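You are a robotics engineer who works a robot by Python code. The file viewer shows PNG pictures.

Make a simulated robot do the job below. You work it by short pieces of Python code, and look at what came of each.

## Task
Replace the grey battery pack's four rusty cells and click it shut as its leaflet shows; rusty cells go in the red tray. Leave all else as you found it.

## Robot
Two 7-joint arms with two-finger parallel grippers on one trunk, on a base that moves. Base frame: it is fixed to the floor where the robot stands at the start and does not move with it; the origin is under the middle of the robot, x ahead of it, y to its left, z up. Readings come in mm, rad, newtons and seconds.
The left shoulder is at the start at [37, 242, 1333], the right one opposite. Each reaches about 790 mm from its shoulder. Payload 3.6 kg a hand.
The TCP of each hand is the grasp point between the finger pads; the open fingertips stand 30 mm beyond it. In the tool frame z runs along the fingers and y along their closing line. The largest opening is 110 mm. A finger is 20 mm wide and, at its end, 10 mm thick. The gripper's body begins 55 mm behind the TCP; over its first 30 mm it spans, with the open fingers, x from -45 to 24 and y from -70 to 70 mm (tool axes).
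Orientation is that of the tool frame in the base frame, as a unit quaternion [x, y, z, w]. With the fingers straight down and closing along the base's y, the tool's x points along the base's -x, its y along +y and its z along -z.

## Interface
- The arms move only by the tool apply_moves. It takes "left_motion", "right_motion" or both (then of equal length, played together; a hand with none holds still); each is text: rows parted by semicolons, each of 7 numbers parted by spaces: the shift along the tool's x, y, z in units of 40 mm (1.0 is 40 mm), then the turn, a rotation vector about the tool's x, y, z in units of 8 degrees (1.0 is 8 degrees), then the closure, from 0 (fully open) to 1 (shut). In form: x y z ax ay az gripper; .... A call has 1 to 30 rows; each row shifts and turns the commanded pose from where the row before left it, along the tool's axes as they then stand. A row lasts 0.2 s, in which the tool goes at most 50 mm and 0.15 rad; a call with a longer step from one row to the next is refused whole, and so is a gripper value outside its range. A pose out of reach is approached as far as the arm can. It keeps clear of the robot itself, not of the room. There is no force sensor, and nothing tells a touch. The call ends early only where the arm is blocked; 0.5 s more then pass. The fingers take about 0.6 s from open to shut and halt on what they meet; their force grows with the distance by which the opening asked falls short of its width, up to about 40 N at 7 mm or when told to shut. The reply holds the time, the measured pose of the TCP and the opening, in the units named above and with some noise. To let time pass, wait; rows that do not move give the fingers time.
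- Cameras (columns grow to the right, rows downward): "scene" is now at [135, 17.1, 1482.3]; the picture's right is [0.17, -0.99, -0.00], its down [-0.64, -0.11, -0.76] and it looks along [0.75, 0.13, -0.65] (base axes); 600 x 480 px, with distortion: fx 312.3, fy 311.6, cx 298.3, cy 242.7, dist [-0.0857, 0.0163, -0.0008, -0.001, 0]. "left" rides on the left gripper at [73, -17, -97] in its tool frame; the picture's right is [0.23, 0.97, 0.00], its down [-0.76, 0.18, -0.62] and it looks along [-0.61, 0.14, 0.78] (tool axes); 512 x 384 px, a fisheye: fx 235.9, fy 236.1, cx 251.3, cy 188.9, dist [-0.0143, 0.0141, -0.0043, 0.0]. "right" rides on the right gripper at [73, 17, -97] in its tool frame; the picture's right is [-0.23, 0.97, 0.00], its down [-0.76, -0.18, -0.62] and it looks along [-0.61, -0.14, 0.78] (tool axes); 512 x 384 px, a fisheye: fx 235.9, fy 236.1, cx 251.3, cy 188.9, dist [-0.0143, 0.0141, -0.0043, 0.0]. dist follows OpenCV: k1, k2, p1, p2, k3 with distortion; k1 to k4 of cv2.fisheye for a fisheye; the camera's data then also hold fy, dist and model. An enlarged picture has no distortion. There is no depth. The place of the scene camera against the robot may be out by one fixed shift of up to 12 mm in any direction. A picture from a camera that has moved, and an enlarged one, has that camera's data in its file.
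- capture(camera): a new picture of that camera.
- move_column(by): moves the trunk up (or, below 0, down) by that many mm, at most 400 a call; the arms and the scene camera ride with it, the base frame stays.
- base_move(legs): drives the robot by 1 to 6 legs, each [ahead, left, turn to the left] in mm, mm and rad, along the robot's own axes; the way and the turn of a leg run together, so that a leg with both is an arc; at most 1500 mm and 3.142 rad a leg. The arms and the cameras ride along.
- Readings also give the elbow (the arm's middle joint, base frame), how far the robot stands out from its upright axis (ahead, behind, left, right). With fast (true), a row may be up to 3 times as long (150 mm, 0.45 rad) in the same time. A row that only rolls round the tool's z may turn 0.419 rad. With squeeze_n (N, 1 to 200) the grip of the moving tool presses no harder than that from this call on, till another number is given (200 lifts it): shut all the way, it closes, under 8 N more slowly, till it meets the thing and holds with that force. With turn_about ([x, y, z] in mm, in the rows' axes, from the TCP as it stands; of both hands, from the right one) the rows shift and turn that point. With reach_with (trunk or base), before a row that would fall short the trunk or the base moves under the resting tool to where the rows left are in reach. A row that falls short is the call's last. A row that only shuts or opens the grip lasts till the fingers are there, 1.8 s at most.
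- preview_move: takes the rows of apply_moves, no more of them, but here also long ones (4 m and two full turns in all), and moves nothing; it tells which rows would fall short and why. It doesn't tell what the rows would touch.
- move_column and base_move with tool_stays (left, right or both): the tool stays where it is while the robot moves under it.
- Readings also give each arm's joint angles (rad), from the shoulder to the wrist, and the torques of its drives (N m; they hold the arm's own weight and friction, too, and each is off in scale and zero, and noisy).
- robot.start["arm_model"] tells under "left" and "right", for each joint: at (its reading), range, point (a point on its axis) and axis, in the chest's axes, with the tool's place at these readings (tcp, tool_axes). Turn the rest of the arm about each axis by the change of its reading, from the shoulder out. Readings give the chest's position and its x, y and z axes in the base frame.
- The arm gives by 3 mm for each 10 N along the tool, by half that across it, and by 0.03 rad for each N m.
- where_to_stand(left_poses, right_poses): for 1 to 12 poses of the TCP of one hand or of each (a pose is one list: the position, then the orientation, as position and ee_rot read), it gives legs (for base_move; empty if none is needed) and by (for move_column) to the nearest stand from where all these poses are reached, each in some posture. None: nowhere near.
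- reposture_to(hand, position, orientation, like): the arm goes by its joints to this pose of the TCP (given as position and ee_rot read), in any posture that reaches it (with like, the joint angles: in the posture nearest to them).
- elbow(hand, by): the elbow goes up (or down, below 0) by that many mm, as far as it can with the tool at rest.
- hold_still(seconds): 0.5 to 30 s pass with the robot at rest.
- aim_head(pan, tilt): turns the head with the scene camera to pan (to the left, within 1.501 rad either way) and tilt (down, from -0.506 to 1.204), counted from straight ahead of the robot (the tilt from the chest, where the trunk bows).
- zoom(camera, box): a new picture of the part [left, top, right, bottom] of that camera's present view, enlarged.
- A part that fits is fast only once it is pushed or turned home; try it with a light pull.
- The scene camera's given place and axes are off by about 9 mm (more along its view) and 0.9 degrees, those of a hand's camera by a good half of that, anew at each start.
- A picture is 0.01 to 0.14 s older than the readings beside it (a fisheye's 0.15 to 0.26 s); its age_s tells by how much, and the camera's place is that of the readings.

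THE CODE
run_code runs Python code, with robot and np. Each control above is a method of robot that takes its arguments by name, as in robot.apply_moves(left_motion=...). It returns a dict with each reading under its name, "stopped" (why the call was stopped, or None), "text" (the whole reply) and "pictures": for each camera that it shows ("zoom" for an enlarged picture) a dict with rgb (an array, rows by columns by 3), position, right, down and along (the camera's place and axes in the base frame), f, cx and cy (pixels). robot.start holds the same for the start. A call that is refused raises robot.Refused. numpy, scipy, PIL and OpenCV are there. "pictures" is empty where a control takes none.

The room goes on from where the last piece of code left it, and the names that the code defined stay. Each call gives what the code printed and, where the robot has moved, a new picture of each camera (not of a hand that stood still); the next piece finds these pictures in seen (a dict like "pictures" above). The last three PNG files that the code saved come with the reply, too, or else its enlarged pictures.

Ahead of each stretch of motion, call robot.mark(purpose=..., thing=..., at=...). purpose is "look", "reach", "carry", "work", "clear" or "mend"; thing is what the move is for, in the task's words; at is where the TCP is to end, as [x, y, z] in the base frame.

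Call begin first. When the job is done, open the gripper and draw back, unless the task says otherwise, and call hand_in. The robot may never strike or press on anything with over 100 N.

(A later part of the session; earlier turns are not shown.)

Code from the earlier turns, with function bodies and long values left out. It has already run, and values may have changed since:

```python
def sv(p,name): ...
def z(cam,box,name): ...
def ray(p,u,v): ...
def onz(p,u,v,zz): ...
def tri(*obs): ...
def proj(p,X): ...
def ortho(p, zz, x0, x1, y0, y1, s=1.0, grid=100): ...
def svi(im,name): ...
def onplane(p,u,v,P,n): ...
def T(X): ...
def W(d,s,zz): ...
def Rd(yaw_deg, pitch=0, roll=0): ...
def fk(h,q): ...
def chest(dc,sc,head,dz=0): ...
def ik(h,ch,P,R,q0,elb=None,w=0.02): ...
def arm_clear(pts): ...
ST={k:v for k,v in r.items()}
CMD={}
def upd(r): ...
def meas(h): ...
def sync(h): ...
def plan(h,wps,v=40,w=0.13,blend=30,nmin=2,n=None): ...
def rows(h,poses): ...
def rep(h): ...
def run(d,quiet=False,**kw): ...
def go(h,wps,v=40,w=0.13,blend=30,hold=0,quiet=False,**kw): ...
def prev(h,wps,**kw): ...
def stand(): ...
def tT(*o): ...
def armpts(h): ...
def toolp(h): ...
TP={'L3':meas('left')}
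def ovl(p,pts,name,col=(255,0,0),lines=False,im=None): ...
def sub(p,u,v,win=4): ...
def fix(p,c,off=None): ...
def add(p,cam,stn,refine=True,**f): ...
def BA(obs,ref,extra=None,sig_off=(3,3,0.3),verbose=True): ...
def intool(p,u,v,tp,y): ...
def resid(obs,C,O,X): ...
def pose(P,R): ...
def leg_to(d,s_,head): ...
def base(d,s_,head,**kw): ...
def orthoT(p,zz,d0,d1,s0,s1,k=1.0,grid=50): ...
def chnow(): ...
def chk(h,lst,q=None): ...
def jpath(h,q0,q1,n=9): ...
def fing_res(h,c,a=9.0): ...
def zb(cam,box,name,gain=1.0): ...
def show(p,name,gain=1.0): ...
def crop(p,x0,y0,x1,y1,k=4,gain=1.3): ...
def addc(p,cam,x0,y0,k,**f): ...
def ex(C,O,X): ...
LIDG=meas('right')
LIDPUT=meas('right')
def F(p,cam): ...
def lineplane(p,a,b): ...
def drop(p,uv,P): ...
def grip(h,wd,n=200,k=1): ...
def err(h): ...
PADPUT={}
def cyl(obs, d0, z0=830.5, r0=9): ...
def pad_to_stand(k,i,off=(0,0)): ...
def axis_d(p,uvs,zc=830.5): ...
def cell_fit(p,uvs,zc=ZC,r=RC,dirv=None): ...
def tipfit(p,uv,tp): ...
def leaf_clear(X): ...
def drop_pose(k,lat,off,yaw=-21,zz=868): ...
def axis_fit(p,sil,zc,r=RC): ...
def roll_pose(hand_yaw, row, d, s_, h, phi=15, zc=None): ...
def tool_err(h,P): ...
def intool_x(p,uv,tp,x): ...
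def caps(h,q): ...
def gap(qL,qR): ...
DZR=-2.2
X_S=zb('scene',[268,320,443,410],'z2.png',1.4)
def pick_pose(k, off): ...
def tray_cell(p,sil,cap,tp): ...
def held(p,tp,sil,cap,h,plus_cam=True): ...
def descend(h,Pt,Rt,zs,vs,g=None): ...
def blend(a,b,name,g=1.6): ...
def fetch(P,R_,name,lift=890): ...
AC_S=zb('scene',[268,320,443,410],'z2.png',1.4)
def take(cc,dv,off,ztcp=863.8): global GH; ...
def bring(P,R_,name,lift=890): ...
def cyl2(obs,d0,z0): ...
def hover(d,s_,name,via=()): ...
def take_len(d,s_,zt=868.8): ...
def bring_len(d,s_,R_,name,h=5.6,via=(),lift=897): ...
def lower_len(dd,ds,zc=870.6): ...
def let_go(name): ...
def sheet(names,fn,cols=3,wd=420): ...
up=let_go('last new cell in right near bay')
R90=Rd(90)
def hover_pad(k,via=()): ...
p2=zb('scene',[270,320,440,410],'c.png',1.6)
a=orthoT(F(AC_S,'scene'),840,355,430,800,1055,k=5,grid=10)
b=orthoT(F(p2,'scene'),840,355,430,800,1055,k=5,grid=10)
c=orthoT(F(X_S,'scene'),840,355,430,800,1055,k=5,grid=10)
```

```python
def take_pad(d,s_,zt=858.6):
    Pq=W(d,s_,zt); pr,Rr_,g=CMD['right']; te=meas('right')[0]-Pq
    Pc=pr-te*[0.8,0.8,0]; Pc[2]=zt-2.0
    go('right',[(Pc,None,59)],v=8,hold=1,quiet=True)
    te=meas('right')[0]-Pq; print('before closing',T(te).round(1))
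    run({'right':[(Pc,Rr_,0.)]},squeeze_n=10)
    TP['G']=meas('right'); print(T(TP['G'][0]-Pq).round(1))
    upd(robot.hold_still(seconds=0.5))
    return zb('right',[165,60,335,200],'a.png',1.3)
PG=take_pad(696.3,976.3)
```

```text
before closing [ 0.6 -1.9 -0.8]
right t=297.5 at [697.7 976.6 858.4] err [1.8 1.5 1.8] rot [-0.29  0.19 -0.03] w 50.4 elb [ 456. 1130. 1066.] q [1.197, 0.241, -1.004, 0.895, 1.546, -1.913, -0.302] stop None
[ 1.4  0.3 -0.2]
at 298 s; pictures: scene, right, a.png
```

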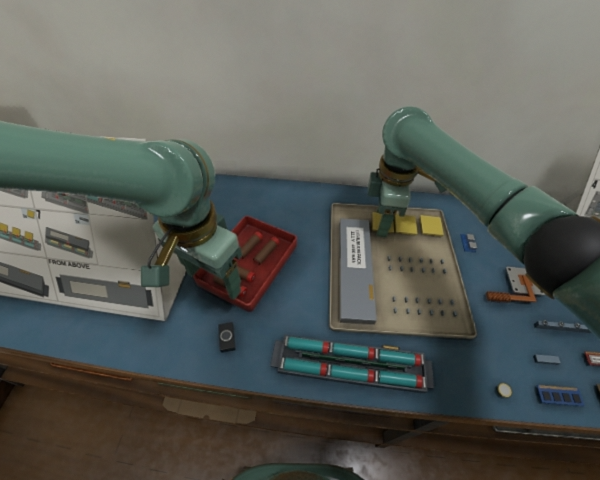

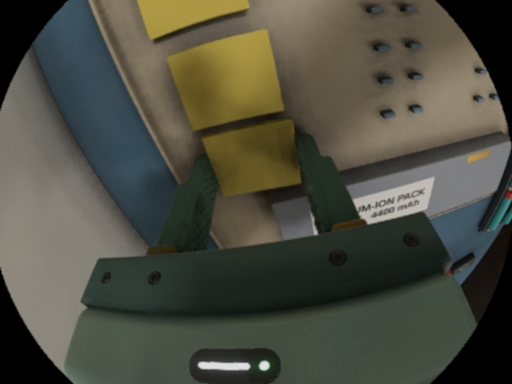

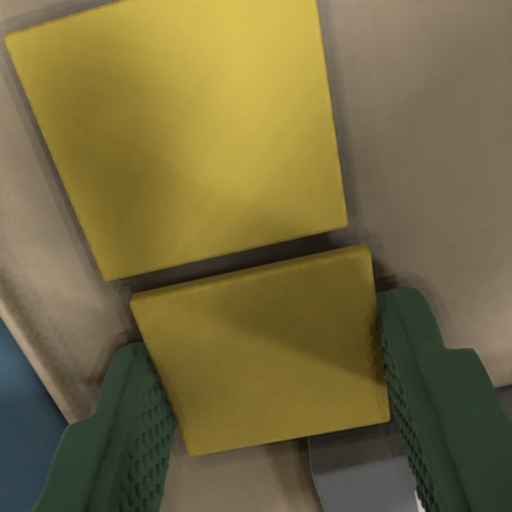

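```python
def bring_pad(d,s_,name):
    P=W(d,s_,868.5); robot.mark(purpose='carry',thing=name,at=list(P))
    d0,s0,_=T(CMD['right'][0]); sg=np.sign(s_-s0)
    go('right',[(W(d0,s0,882),),(W(d0-30,s0+sg*4,897),),(W(d+22,s_-sg*6,897),),(W(d,s_,888),),(W(d,s_,875),)],v=38,blend=16,hold=1)
    upd(robot.hold_still(seconds=0.5)); rep('right'); tp=TP['B']=meas('right')
    p=zb('right',[160,40,340,200],'a.png',1.5); f_=F(p,'right')
    zp=832.3+tp[0][2]-TP['G'][0][2]
    a=orthoT(f_,zp,d-36,d+36,s_-50,s_+50,k=7,grid=5); b=orthoT(f_,837.8+DZR,d-36,d+36,s_-50,s_+50,k=7,grid=5)
    svi(np.clip(np.vstack([a,b])*1.6,0,255).astype('uint8'),'b.png')
    return p
PB=bring_pad(392,854.5,'yellow pad onto left cells')
```

```text
right t=300.7 at [392.  854.9 875.8] err [0.  0.4 0.8] rot [-0.1   0.06 -0.03] w 50.3 elb [ 429. 1140. 1026.] q [1.075, 0.265, -1.436, 2.007, 1.785, -2.215, 0.997] stop None
right t=301.2 at [392.1 854.9 875.9] err [0.1 0.4 0.9] rot [-0.1   0.06 -0.03] w 50.3 elb [ 429. 1140. 1026.] q [1.075, 0.265, -1.435, 2.007, 1.785, -2.215, 0.997] stop None
at 301 s; pictures: scene, right, a.png, b.png
```

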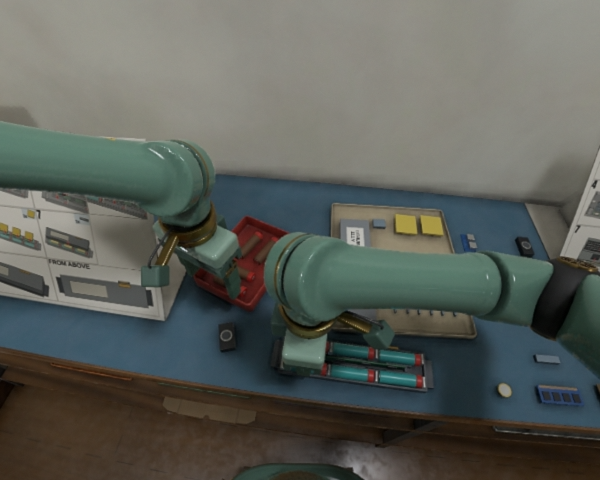

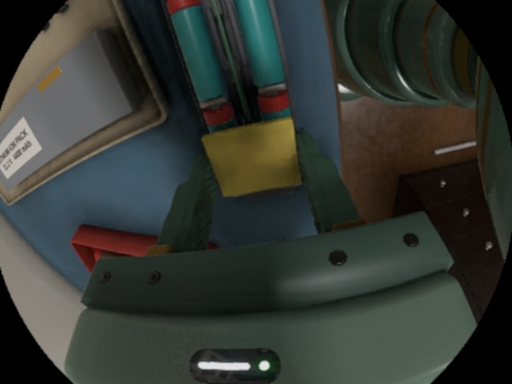

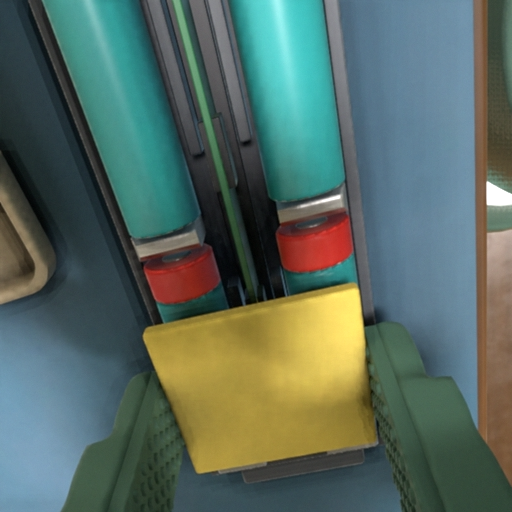

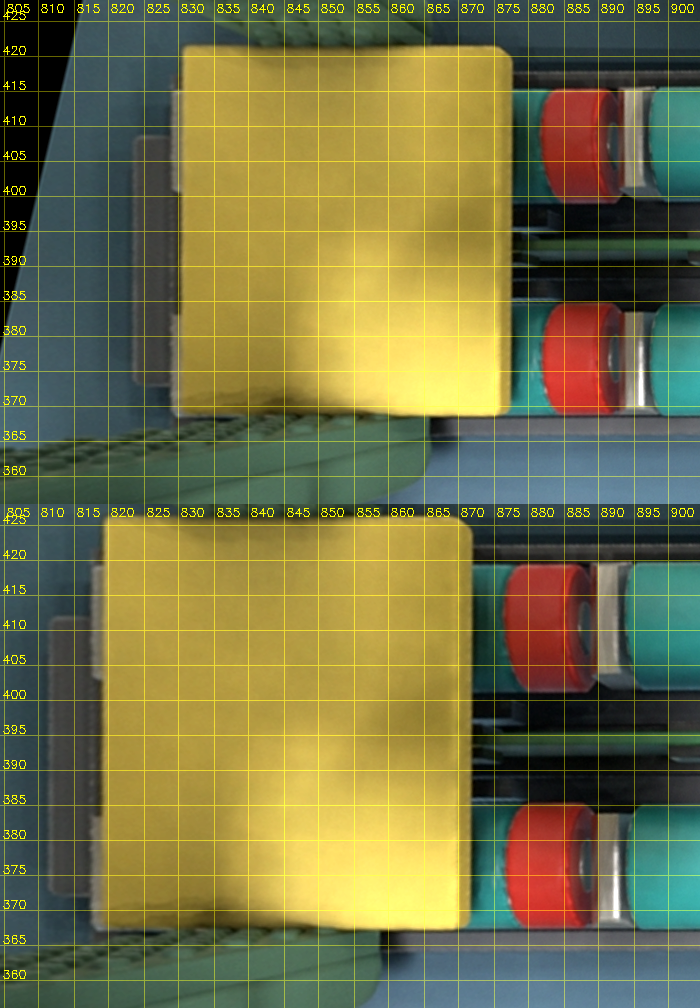

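```python
def set_pad(dd,ds):
    pr,Rr_,g=CMD['right']; goal=meas('right')[0]+W(dd,ds,0)
    Pt=pr+W(dd,ds,0); Pt[2]=TP['G'][0][2]+10.2-1.6
    go('right',[(Pt,)],v=4,hold=1)
    print('off',T((meas('right')[0]-goal)*[1,1,0]).round(1))
    robot.mark(purpose='clear',thing='yellow pad',at=list(Pt+[0,0,28]))
    run({'right':[(Pt,Rr_,59.)]*2},quiet=True)
    return Pt+[0,0,26]
up=set_pad(-1.2,0)
PH=hover_pad('M',via=[(up,None,61)])
p2=zb('scene',[270,320,440,410],'c.png',1.6)
```

```text
right t=302.4 at [390.9 855.1 868.9] err [0.1 0.6 1.9] rot [-0.1   0.06 -0.03] w 50.4 elb [ 424. 1141. 1018.] q [1.054, 0.265, -1.44, 2.0, 1.754, -2.204, 0.983] stop None
off [-0.   0.1 -0. ]
right t=307.1 at [ 699.9 1026.2  871.2] err [0.5 0.5 1.2] rot [-0.29  0.19  0.13] w 66.1 elb [ 448. 1168. 1066.] q [1.176, 0.356, -0.948, 0.986, 1.587, -1.979, -0.325] stop None
right t=307.6 at [ 699.  1026.4  872.5] err [-0.4  0.7  2.5] rot [ 0.06 -0.32  0.23] w 63.4 elb [ 448. 1174. 1067.] q [1.169, 0.363, -0.948, 1.005, 1.581, -1.974, -0.318] stop None
at 308 s; pictures: scene, right, a.png, b.png, c.png
```

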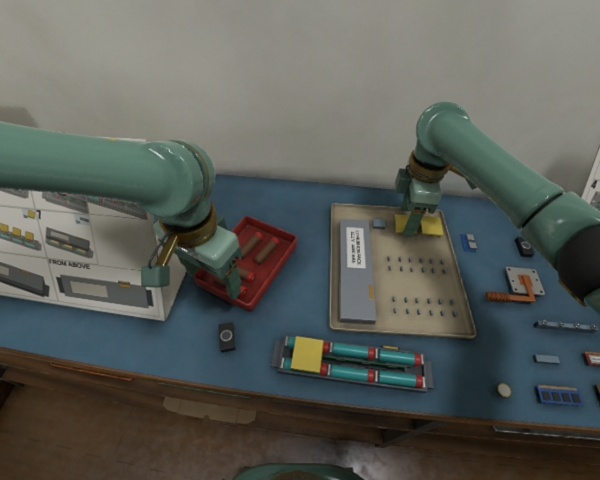

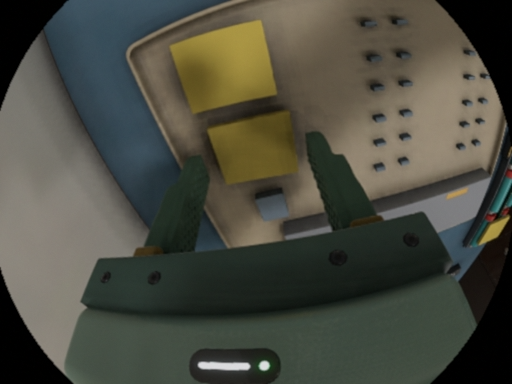

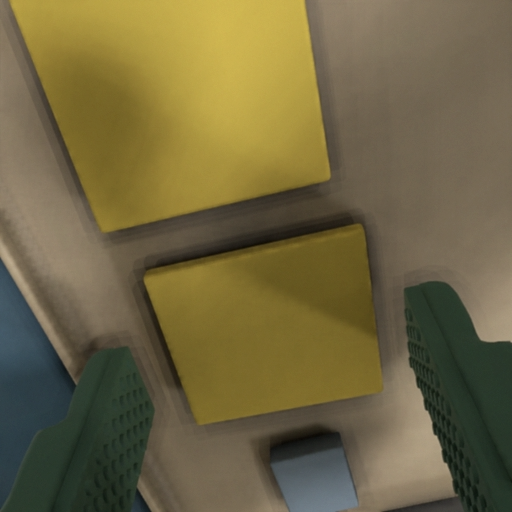

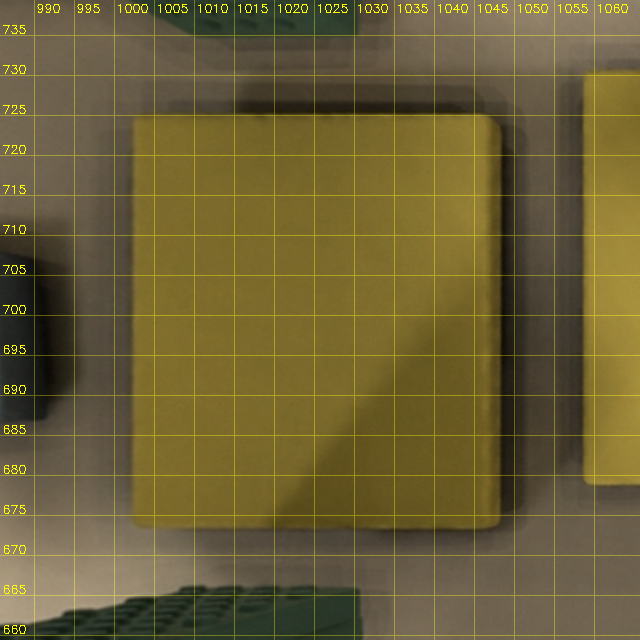

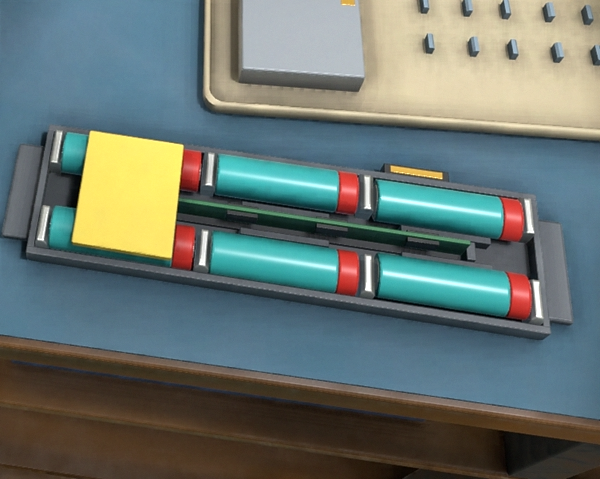

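```python
PG=take_pad(699.0,1025.2)
if 49<ST['right_opening']<52 if 'right_opening' in ST else True:
    PB=bring_pad(391,928,'yellow pad onto middle cells')
```

```text
before closing [ 1.   1.9 -0.6]
right t=310.5 at [ 699.7 1027.   858. ] err [0.3 2.3 1.4] rot [-0.16 -0.03  0.13] w 50.4 elb [ 445. 1166. 1061.] q [1.159, 0.346, -0.949, 0.963, 1.552, -1.934, -0.356] stop None
[ 0.7  1.8 -0.6]
right t=313.8 at [390.1 929.3 877. ] err [-0.9  1.3  2. ] rot [-0.16 -0.03  0.13] w 50.4 elb [ 411. 1215. 1023.] q [1.011, 0.503, -1.384, 2.215, 1.778, -2.229, 0.951] stop None
right t=314.3 at [390.4 929.2 877.1] err [-0.6  1.2  2.1] rot [-0.16 -0.03  0.13] w 50.4 elb [ 411. 1215. 1023.] q [1.011, 0.503, -1.384, 2.213, 1.778, -2.229, 0.949] stop None
at 314 s; pictures: scene, right, a.png, b.png
```

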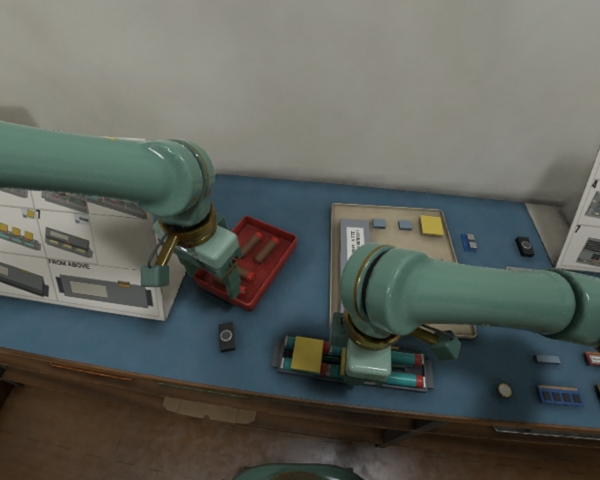

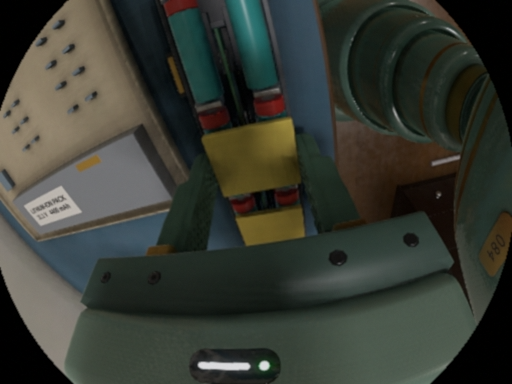

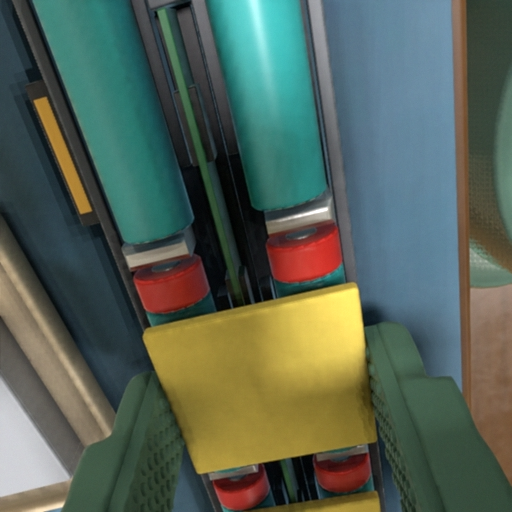

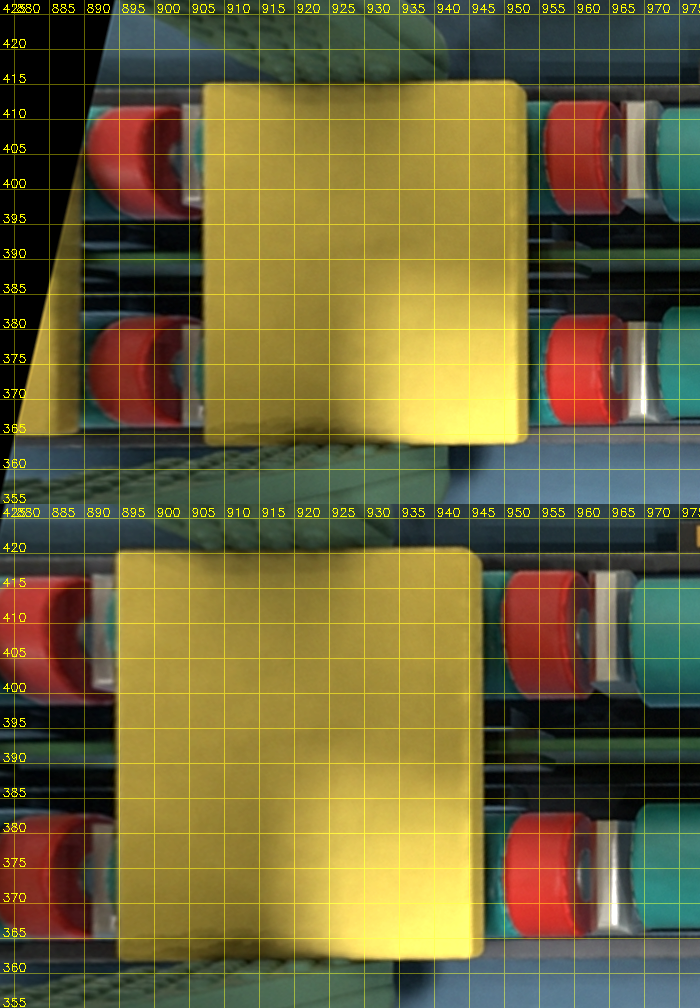

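```python
pz=zb('right',[215,170,325,260],'a.png',1.6); f_=F(pz,'right')
a=orthoT(f_,842.5,355,428,840,905,k=9,grid=5); b=orthoT(f_,835.6,355,428,840,905,k=9,grid=5)
svi(np.clip(np.hstack([a,b])*1.7,0,255).astype('uint8'),'b.png')
ps=z('scene',[270,322,350,392],'c.png'); fs=F(ps,'scene')
a=orthoT(fs,844.8,355,428,805,905,k=6,grid=5); b=orthoT(fs,837.8,355,428,805,905,k=6,grid=5)
svi(np.clip(np.hstack([a,b])*1.5,0,255).astype('uint8'),'c.png')
print(T(f_['position']),T(fs['position']))
```

```text
[ 375.53 1001.33  971.19] [ 233.1   863.27 1329.6 ]
at 314 s; pictures: a.png, b.png, c.png
```

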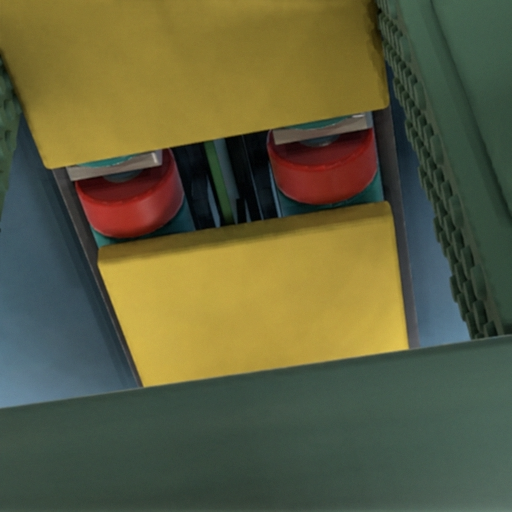

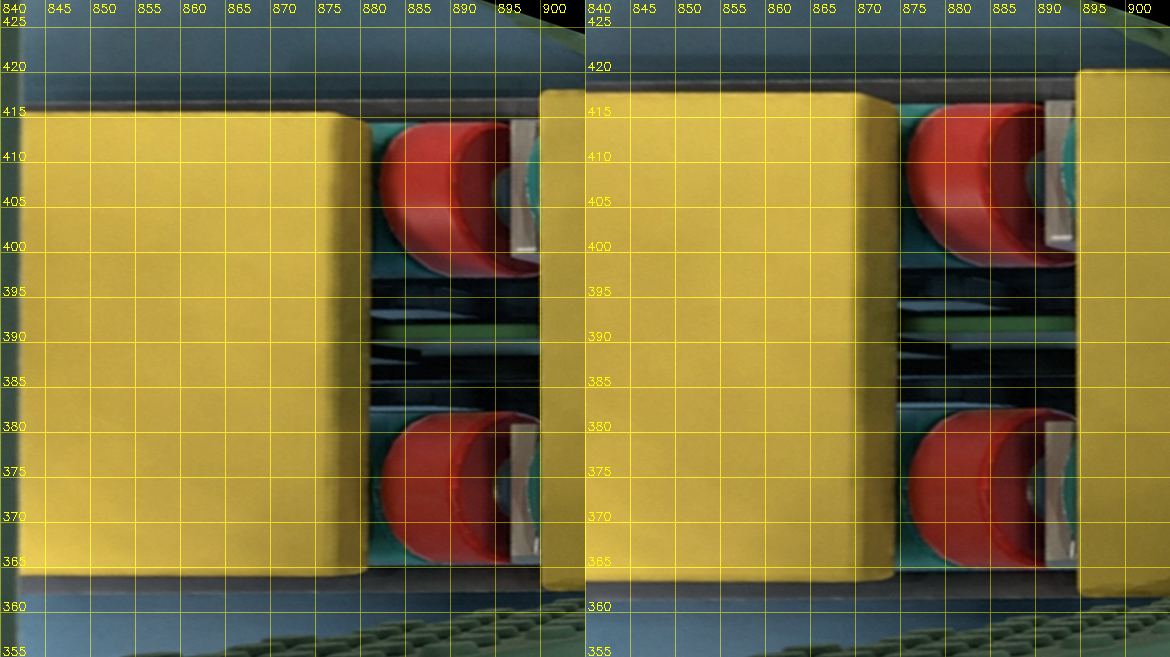

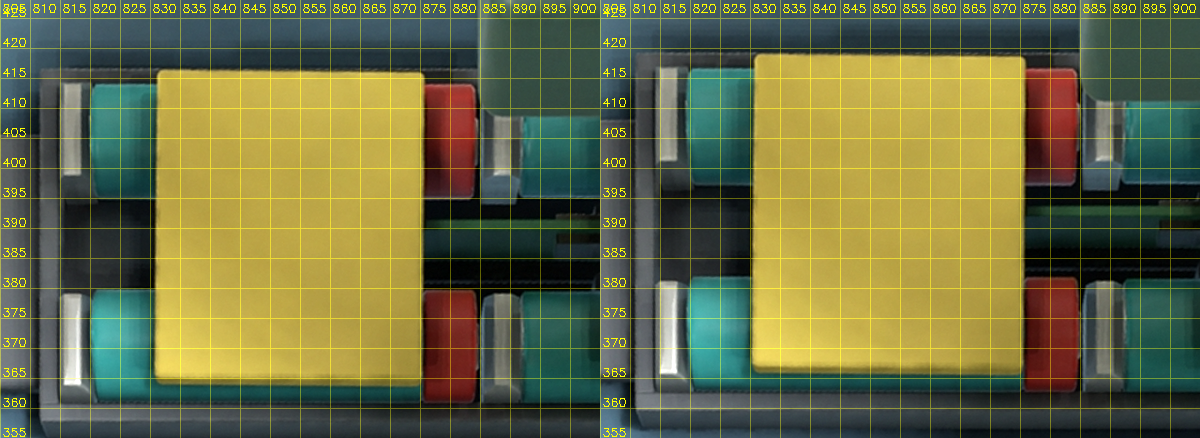

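```python
def lower_pad(dd,ds):
    pr,Rr_,g=CMD['right']; goal=meas('right')[0]+W(dd,ds,0)
    Pt=pr+W(dd,ds,0); Pt[2]=TP['G'][0][2]+10.4-1.6
    go('right',[(Pt,)],v=4,hold=1)
    print('off',T((meas('right')[0]-goal)*[1,1,0]).round(1))
    upd(robot.hold_still(seconds=0.5)); d,s_,_=T(meas('right')[0])
    p=zb('right',[170,60,330,200],'a.png',1.5); f_=F(p,'right')
    a=orthoT(f_,842.5,d-34,d+34,s_-5,s_+50,k=10,grid=5); b=orthoT(f_,835.6,d-34,d+34,s_-5,s_+50,k=10,grid=5)
    svi(np.clip(np.hstack([a,b])*1.6,0,255).astype('uint8'),'b.png')
lower_pad(2.3,-0.4)
```

```text
right t=315.4 at [391.9 928.  866.9] err [-1.4  0.4  0.1] rot [-0.13  0.22  0.23] w 50.4 elb [ 407. 1216. 1018.] q [0.986, 0.503, -1.379, 2.19, 1.744, -2.213, 0.913] stop None
off [-0.7 -0.8 -0. ]
at 316 s; pictures: scene, right, a.png, b.png
```

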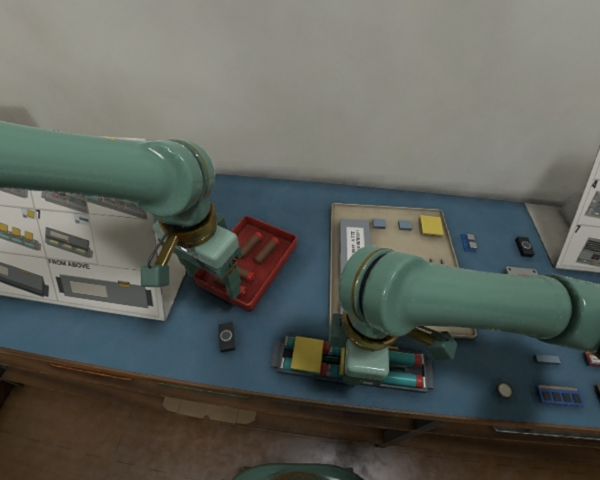

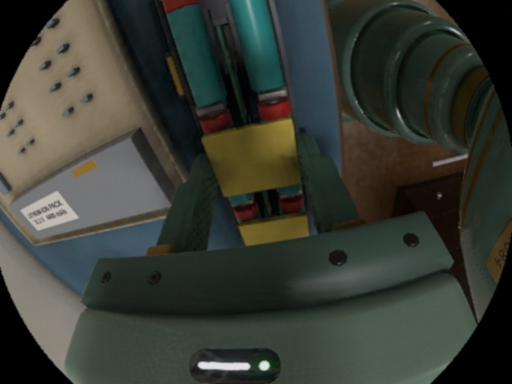

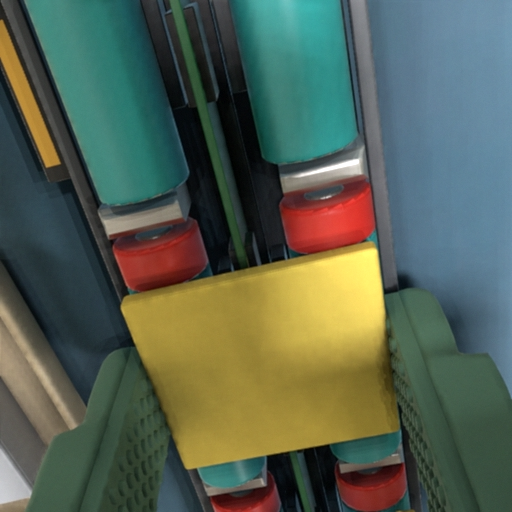

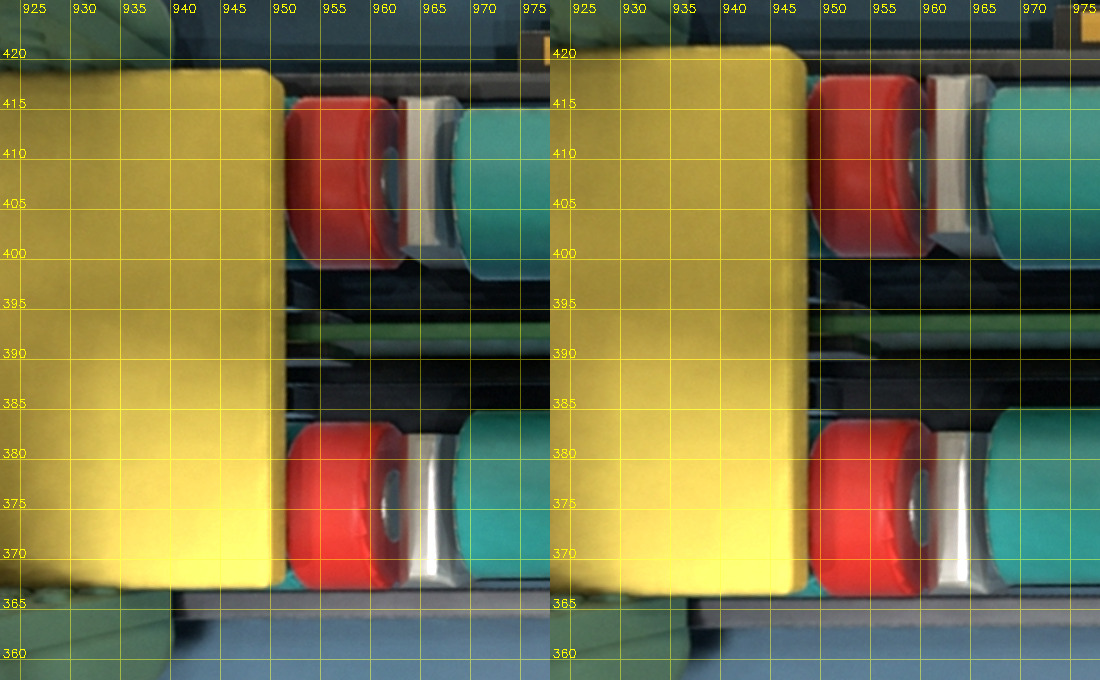

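```python
def drop_pad():
    Pt,Rr_,g=CMD['right']
    robot.mark(purpose='clear',thing='yellow pad',at=list(Pt+[0,0,28]))
    run({'right':[(Pt+[0,0,0.5],Rr_,59.)]*2},quiet=True)
    return Pt+[0,0,27]
up=drop_pad()
PH=hover_pad('R',via=[(up,None,61)])
p2=zb('scene',[270,320,440,410],'c.png',1.6)
```

```text
right t=319.7 at [ 704.5 1081.6  872.1] err [0.2 0.1 2.1] rot [-0.13  0.22  0.13] w 60.7 elb [ 442. 1201. 1067.] q [1.154, 0.459, -0.902, 1.009, 1.6, -1.979, -0.412] stop None
right t=320.2 at [ 704.4 1081.4  872. ] err [ 0.1 -0.1  2. ] rot [-0.1   0.06  0.07] w 60.7 elb [ 442. 1201. 1067.] q [1.152, 0.461, -0.904, 1.012, 1.6, -1.977, -0.41] stop None
at 320 s; pictures: scene, right, a.png, b.png, c.png
```

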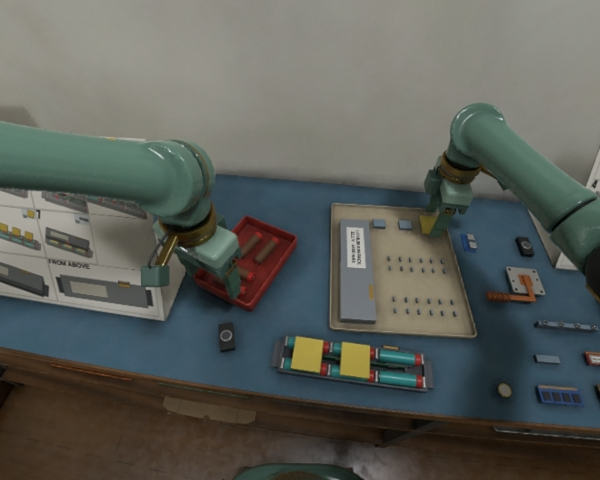

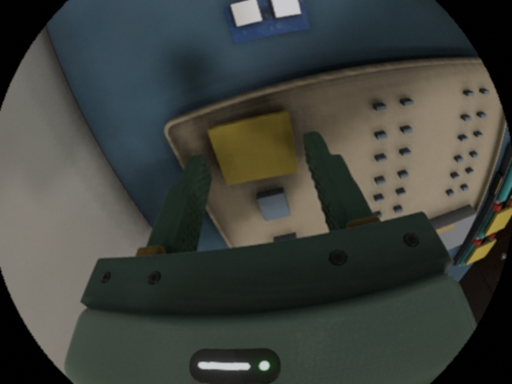

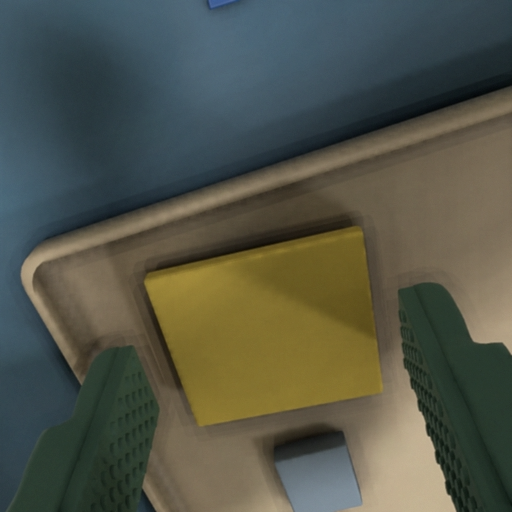

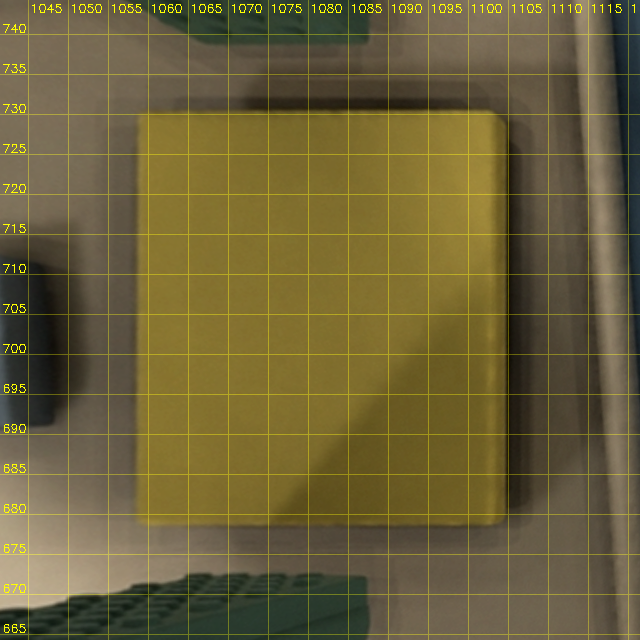

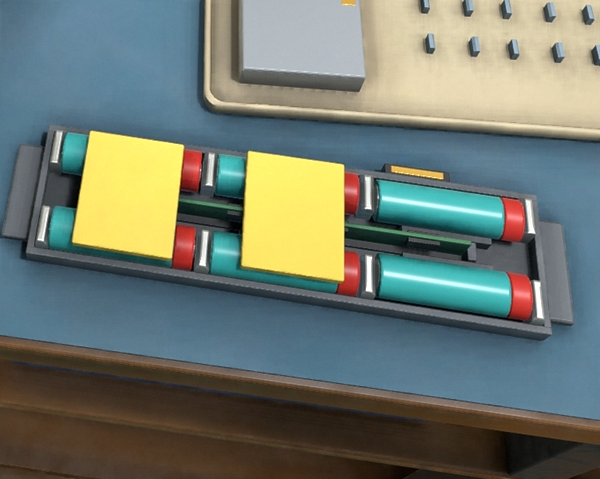

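```python
PG=take_pad(704.2,1080.6)
PB=bring_pad(392,1000.5,'yellow pad onto right cells')
```

```text
before closing [ 0.4  1.  -0.5]
right t=322.2 at [ 705.6 1080.6  855.9] err [ 1.5 -0.2 -0.7] rot [-0.13  0.22  0.13] w 50.5 elb [ 440. 1195. 1064.] q [1.138, 0.443, -0.906, 0.974, 1.566, -1.932, -0.45] stop None
[ 1.4  0.  -2.7]
right t=325.3 at [ 392.6 1000.1  874.6] err [ 0.6 -0.4 -0.4] rot [-0.22 -0.13 -0.03] w 50.5 elb [ 373. 1285. 1027.] q [0.881, 0.747, -1.253, 2.349, 1.737, -2.206, 0.792] stop None
right t=325.8 at [ 392.8 1000.   874.8] err [ 0.8 -0.5 -0.2] rot [-0.16 -0.03 -0.03] w 50.5 elb [ 370. 1288. 1026.] q [0.881, 0.747, -1.253, 2.349, 1.738, -2.204, 0.791] stop None
at 326 s; pictures: scene, right, a.png, b.png
```

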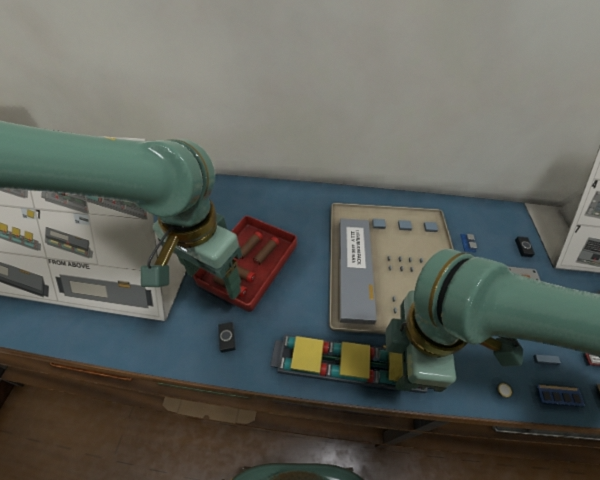

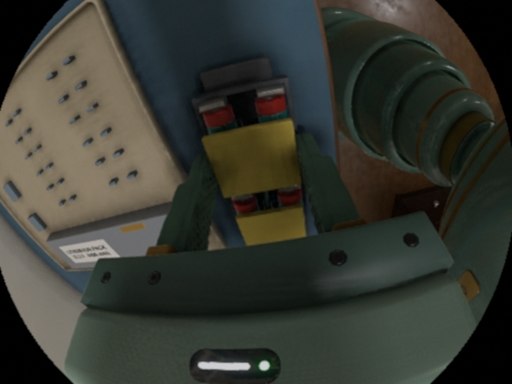

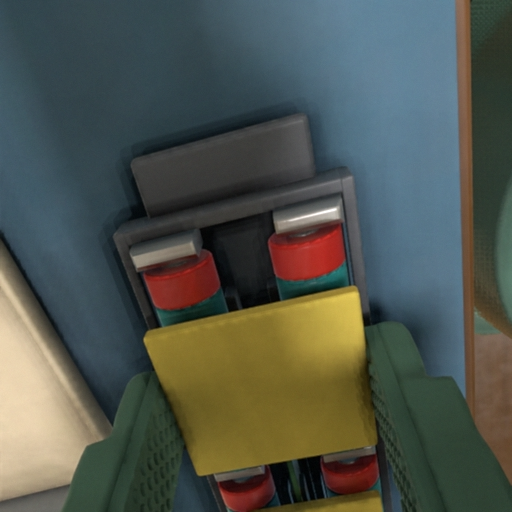

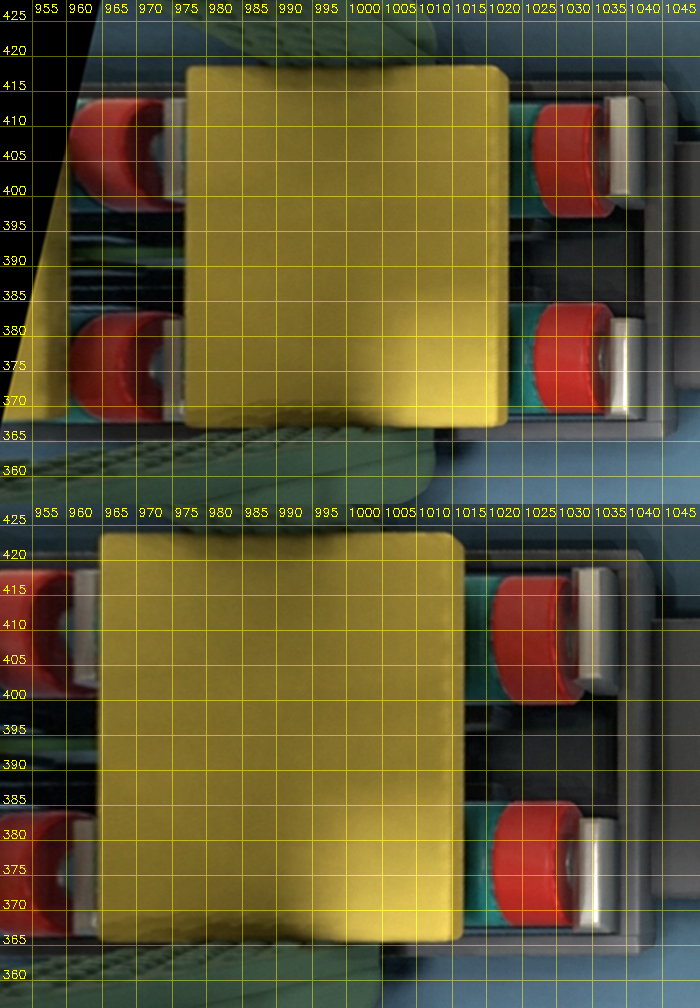

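```python
TP['G']=(TP['G'][0]*[1,1,0]+[0,0,858.0],TP['G'][1])
lower_pad(0.2,0)
```

```text
right t=327.1 at [ 393.5 1000.8  868.3] err [1.3 0.3 1.5] rot [-0.16 -0.03 -0.03] w 50.5 elb [ 367. 1288. 1024.] q [0.857, 0.745, -1.25, 2.332, 1.702, -2.189, 0.763] stop None
off [ 0.6  0.7 -0. ]
at 328 s; pictures: scene, right, a.png, b.png
```

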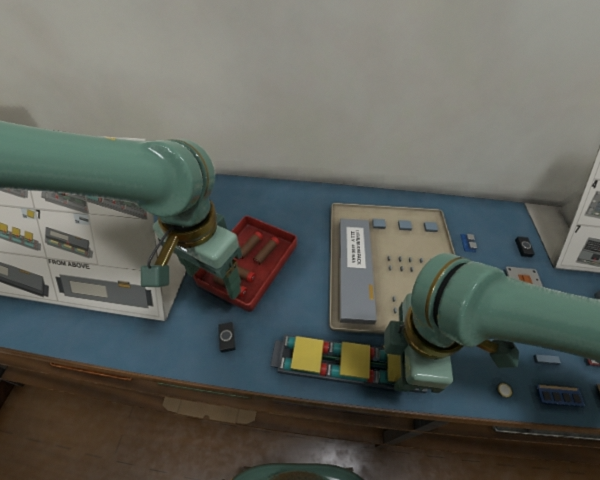

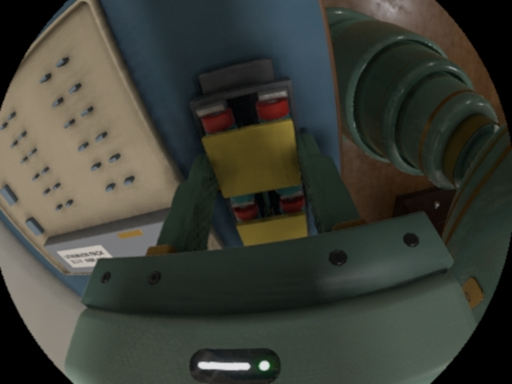

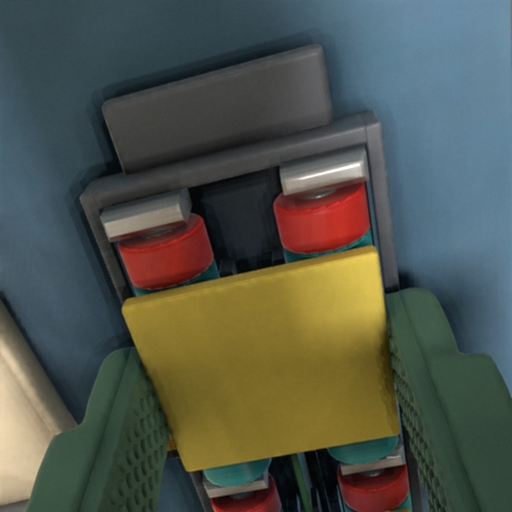

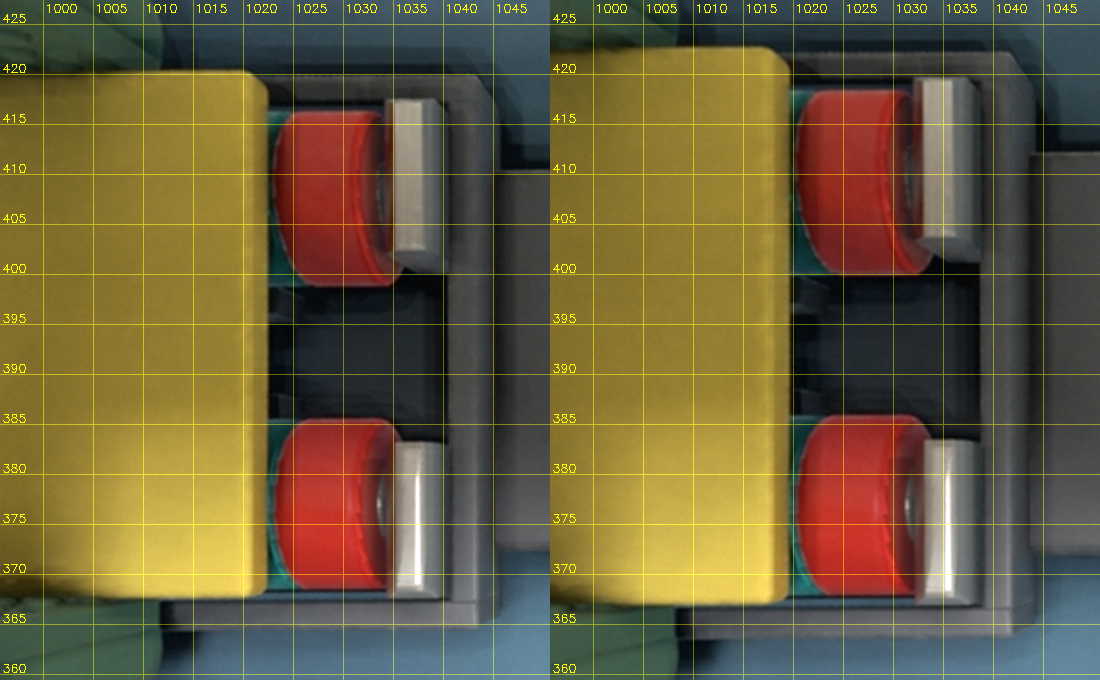

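```python
ps=z('scene',[305,210,415,335],'a.png'); fs=F(ps,'scene')
im=orthoT(fs,843,450,710,870,980,k=4,grid=10); svi(np.clip(im*1.3,0,255).astype('uint8'),'b.png')
print(T(LIDPUT[0]).round(1), T(LIDG[0]).round(1))
```

```text
[629.7 922.4 860.3] [393.4 876.6 868. ]
at 328 s; pictures: a.png, b.png
```

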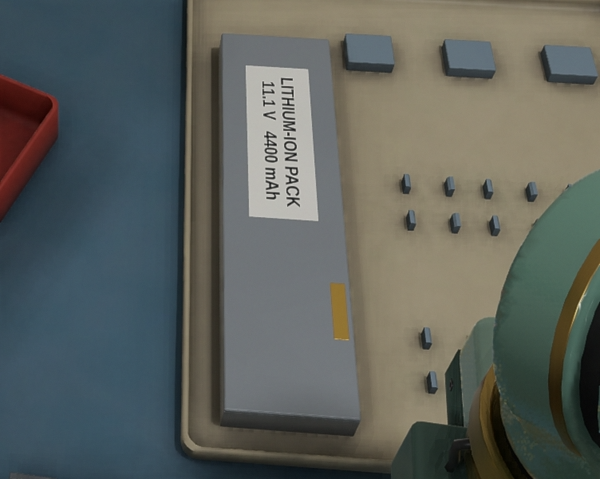

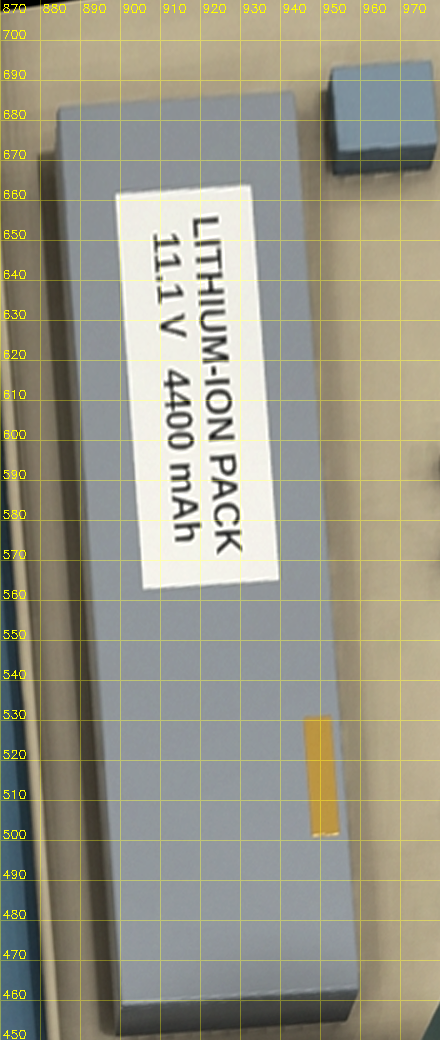

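```python
ch=chnow(); RLID=Rd(4.1)
qs=chk('right',[(W(480,960,897),Rd(47)),(W(576,926,864),RLID)])
up=drop_pad()
robot.mark(purpose='reach',thing='lid',at=list(W(576,926,864)))
go('right',[(up,None,62),(W(566,929,893),RLID,68),(W(576,926,877),)],v=38,w=0.14,blend=14,hold=1)
upd(robot.hold_still(seconds=0.5)); rep('right'); TP['F']=meas('right')
PH=zb('right',[150,20,350,210],'a.png',1.3)
im=orthoT(F(PH,'right'),843.3+DZR,500,620,875,975,k=7,grid=5); svi(np.clip(im*1.3,0,255).astype('uint8'),'b.png')
p2=zb('scene',[270,320,440,410],'c.png',1.6)
```

```text
right [480. 960. 897.] e 0.0 elb [ 419. 1241. 1053.] [ 1.09  0.6  -1.25  2.03  1.85 -2.15  1.38]
right [576. 926. 864.] e 0.0 elb [ 438. 1180. 1049.] [ 1.13  0.4  -1.22  1.53  1.71 -2.01  1.76]
right t=331.7 at [576.5 925.9 877.8] err [ 0.5 -0.1  0.8] rot [-0.03  0.11  0.05] w 69.6 elb [ 443. 1184. 1057.] q [1.155, 0.407, -1.222, 1.555, 1.756, -2.042, 1.787] stop None
right t=332.2 at [577.8 926.1 877.5] err [1.8 0.1 0.5] rot [-0.03  0.11  0.05] w 72.6 elb [ 441. 1181. 1057.] q [1.155, 0.407, -1.22, 1.55, 1.754, -2.04, 1.784] stop None
at 332 s; pictures: scene, right, a.png, b.png, c.png
```

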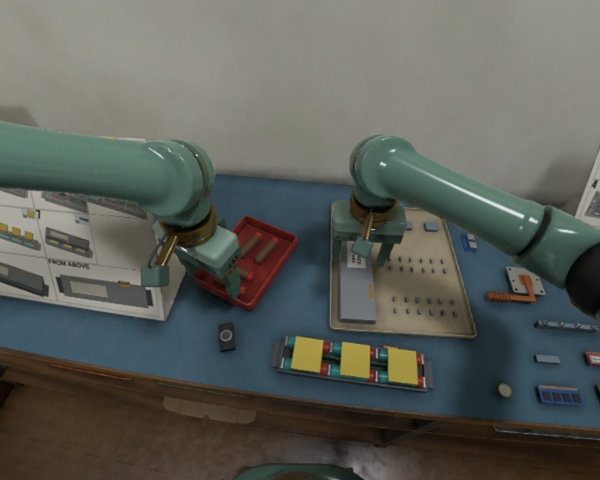

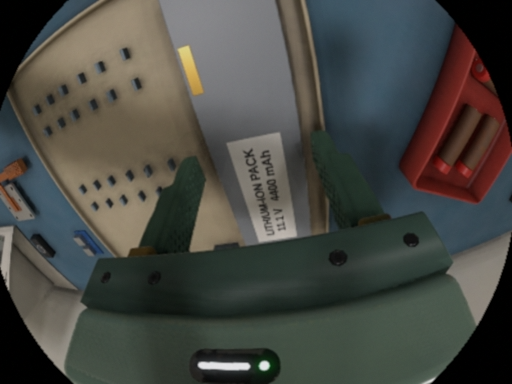

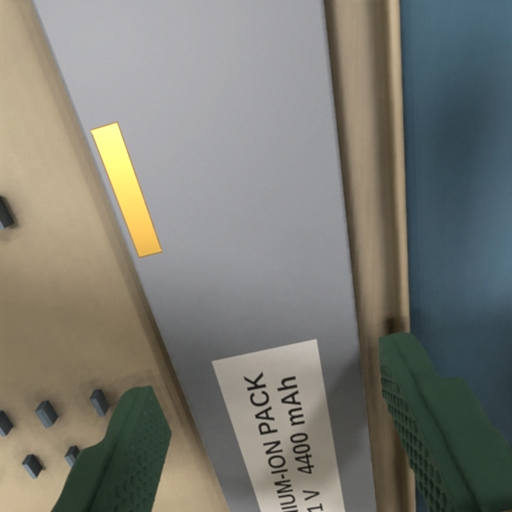

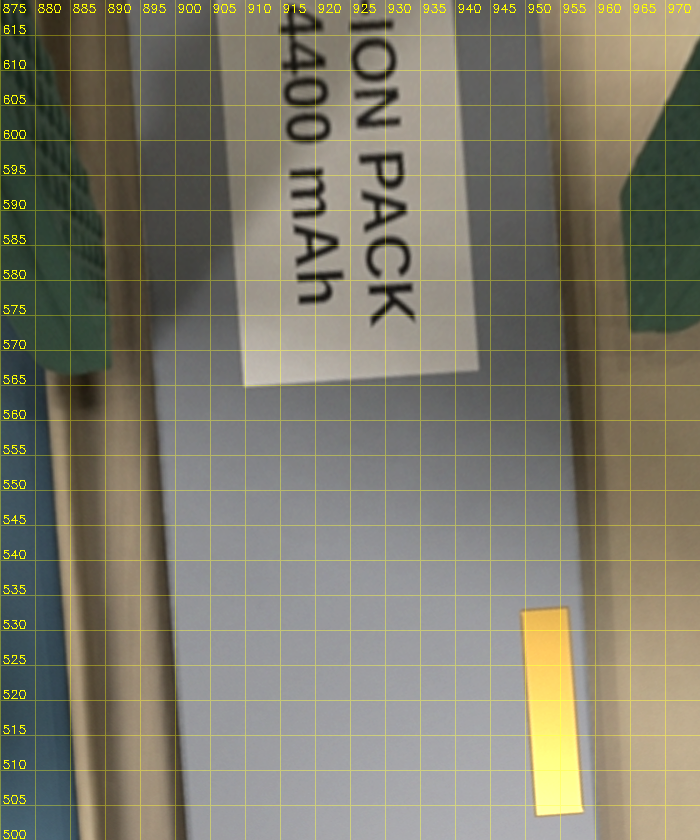

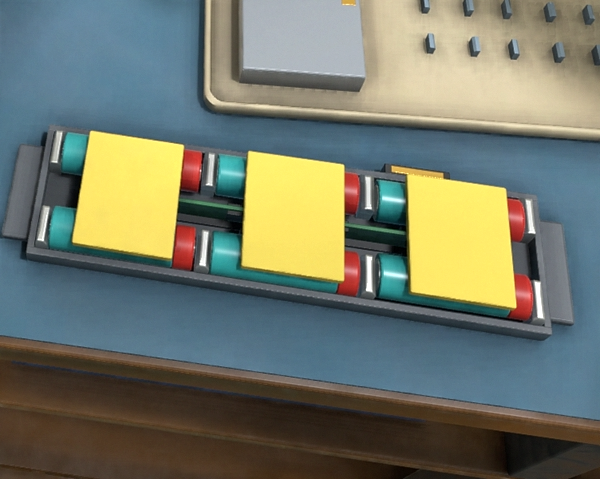

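```python
pr,Rr_,g=CMD['right']
Pc=W(575.2,925.9,863.2)
run({'right':[(pr+(Pc-pr)*f,Rr_,64.8) for f in (0.1,0.4,0.8,1,1)]},squeeze_n=40)
run({'right':[(Pc,Rr_,0.)]},squeeze_n=40)
upd(robot.hold_still(seconds=0.5)); TP['G']=meas('right'); rep('right')
PG=zb('right',[150,20,350,210],'a.png',1.3)
im=orthoT(F(PG,'right'),843.3+DZR,500,620,875,975,k=7,grid=5); svi(np.clip(im*1.3,0,255).astype('uint8'),'b.png')
PK=z('scene',[265,315,445,415],'c.png'); fs=F(PK,'scene')
a=orthoT(fs,844.8,352,430,795,1055,k=5,grid=5); b=orthoT(fs,832.9,352,430,795,1055,k=5,grid=5)
svi(np.clip(np.vstack([a,b])*1.6,0,255).astype('uint8'),'c.png')
```

```text
right t=333.4 at [577.  925.3 864.4] err [ 1.8 -0.6  1.2] rot [-0.03  0.11  0.05] w 64.4 elb [ 438. 1183. 1049.] q [1.131, 0.4, -1.222, 1.529, 1.714, -2.012, 1.754] stop None
right t=334.3 at [576.4 927.1 864.2] err [1.2 1.2 1. ] rot [0.03 0.36 0.19] w 59.1 elb [ 438. 1183. 1049.] q [1.131, 0.4, -1.222, 1.532, 1.714, -2.012, 1.754] stop None
right t=334.8 at [576.3 927.1 864.2] err [1.1 1.2 1. ] rot [0.06 0.25 0.19] w 59.1 elb [ 438. 1183. 1049.] q [1.129, 0.4, -1.222, 1.534, 1.714, -2.012, 1.756] stop None
at 335 s; pictures: scene, right, a.png, b.png, c.png
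```

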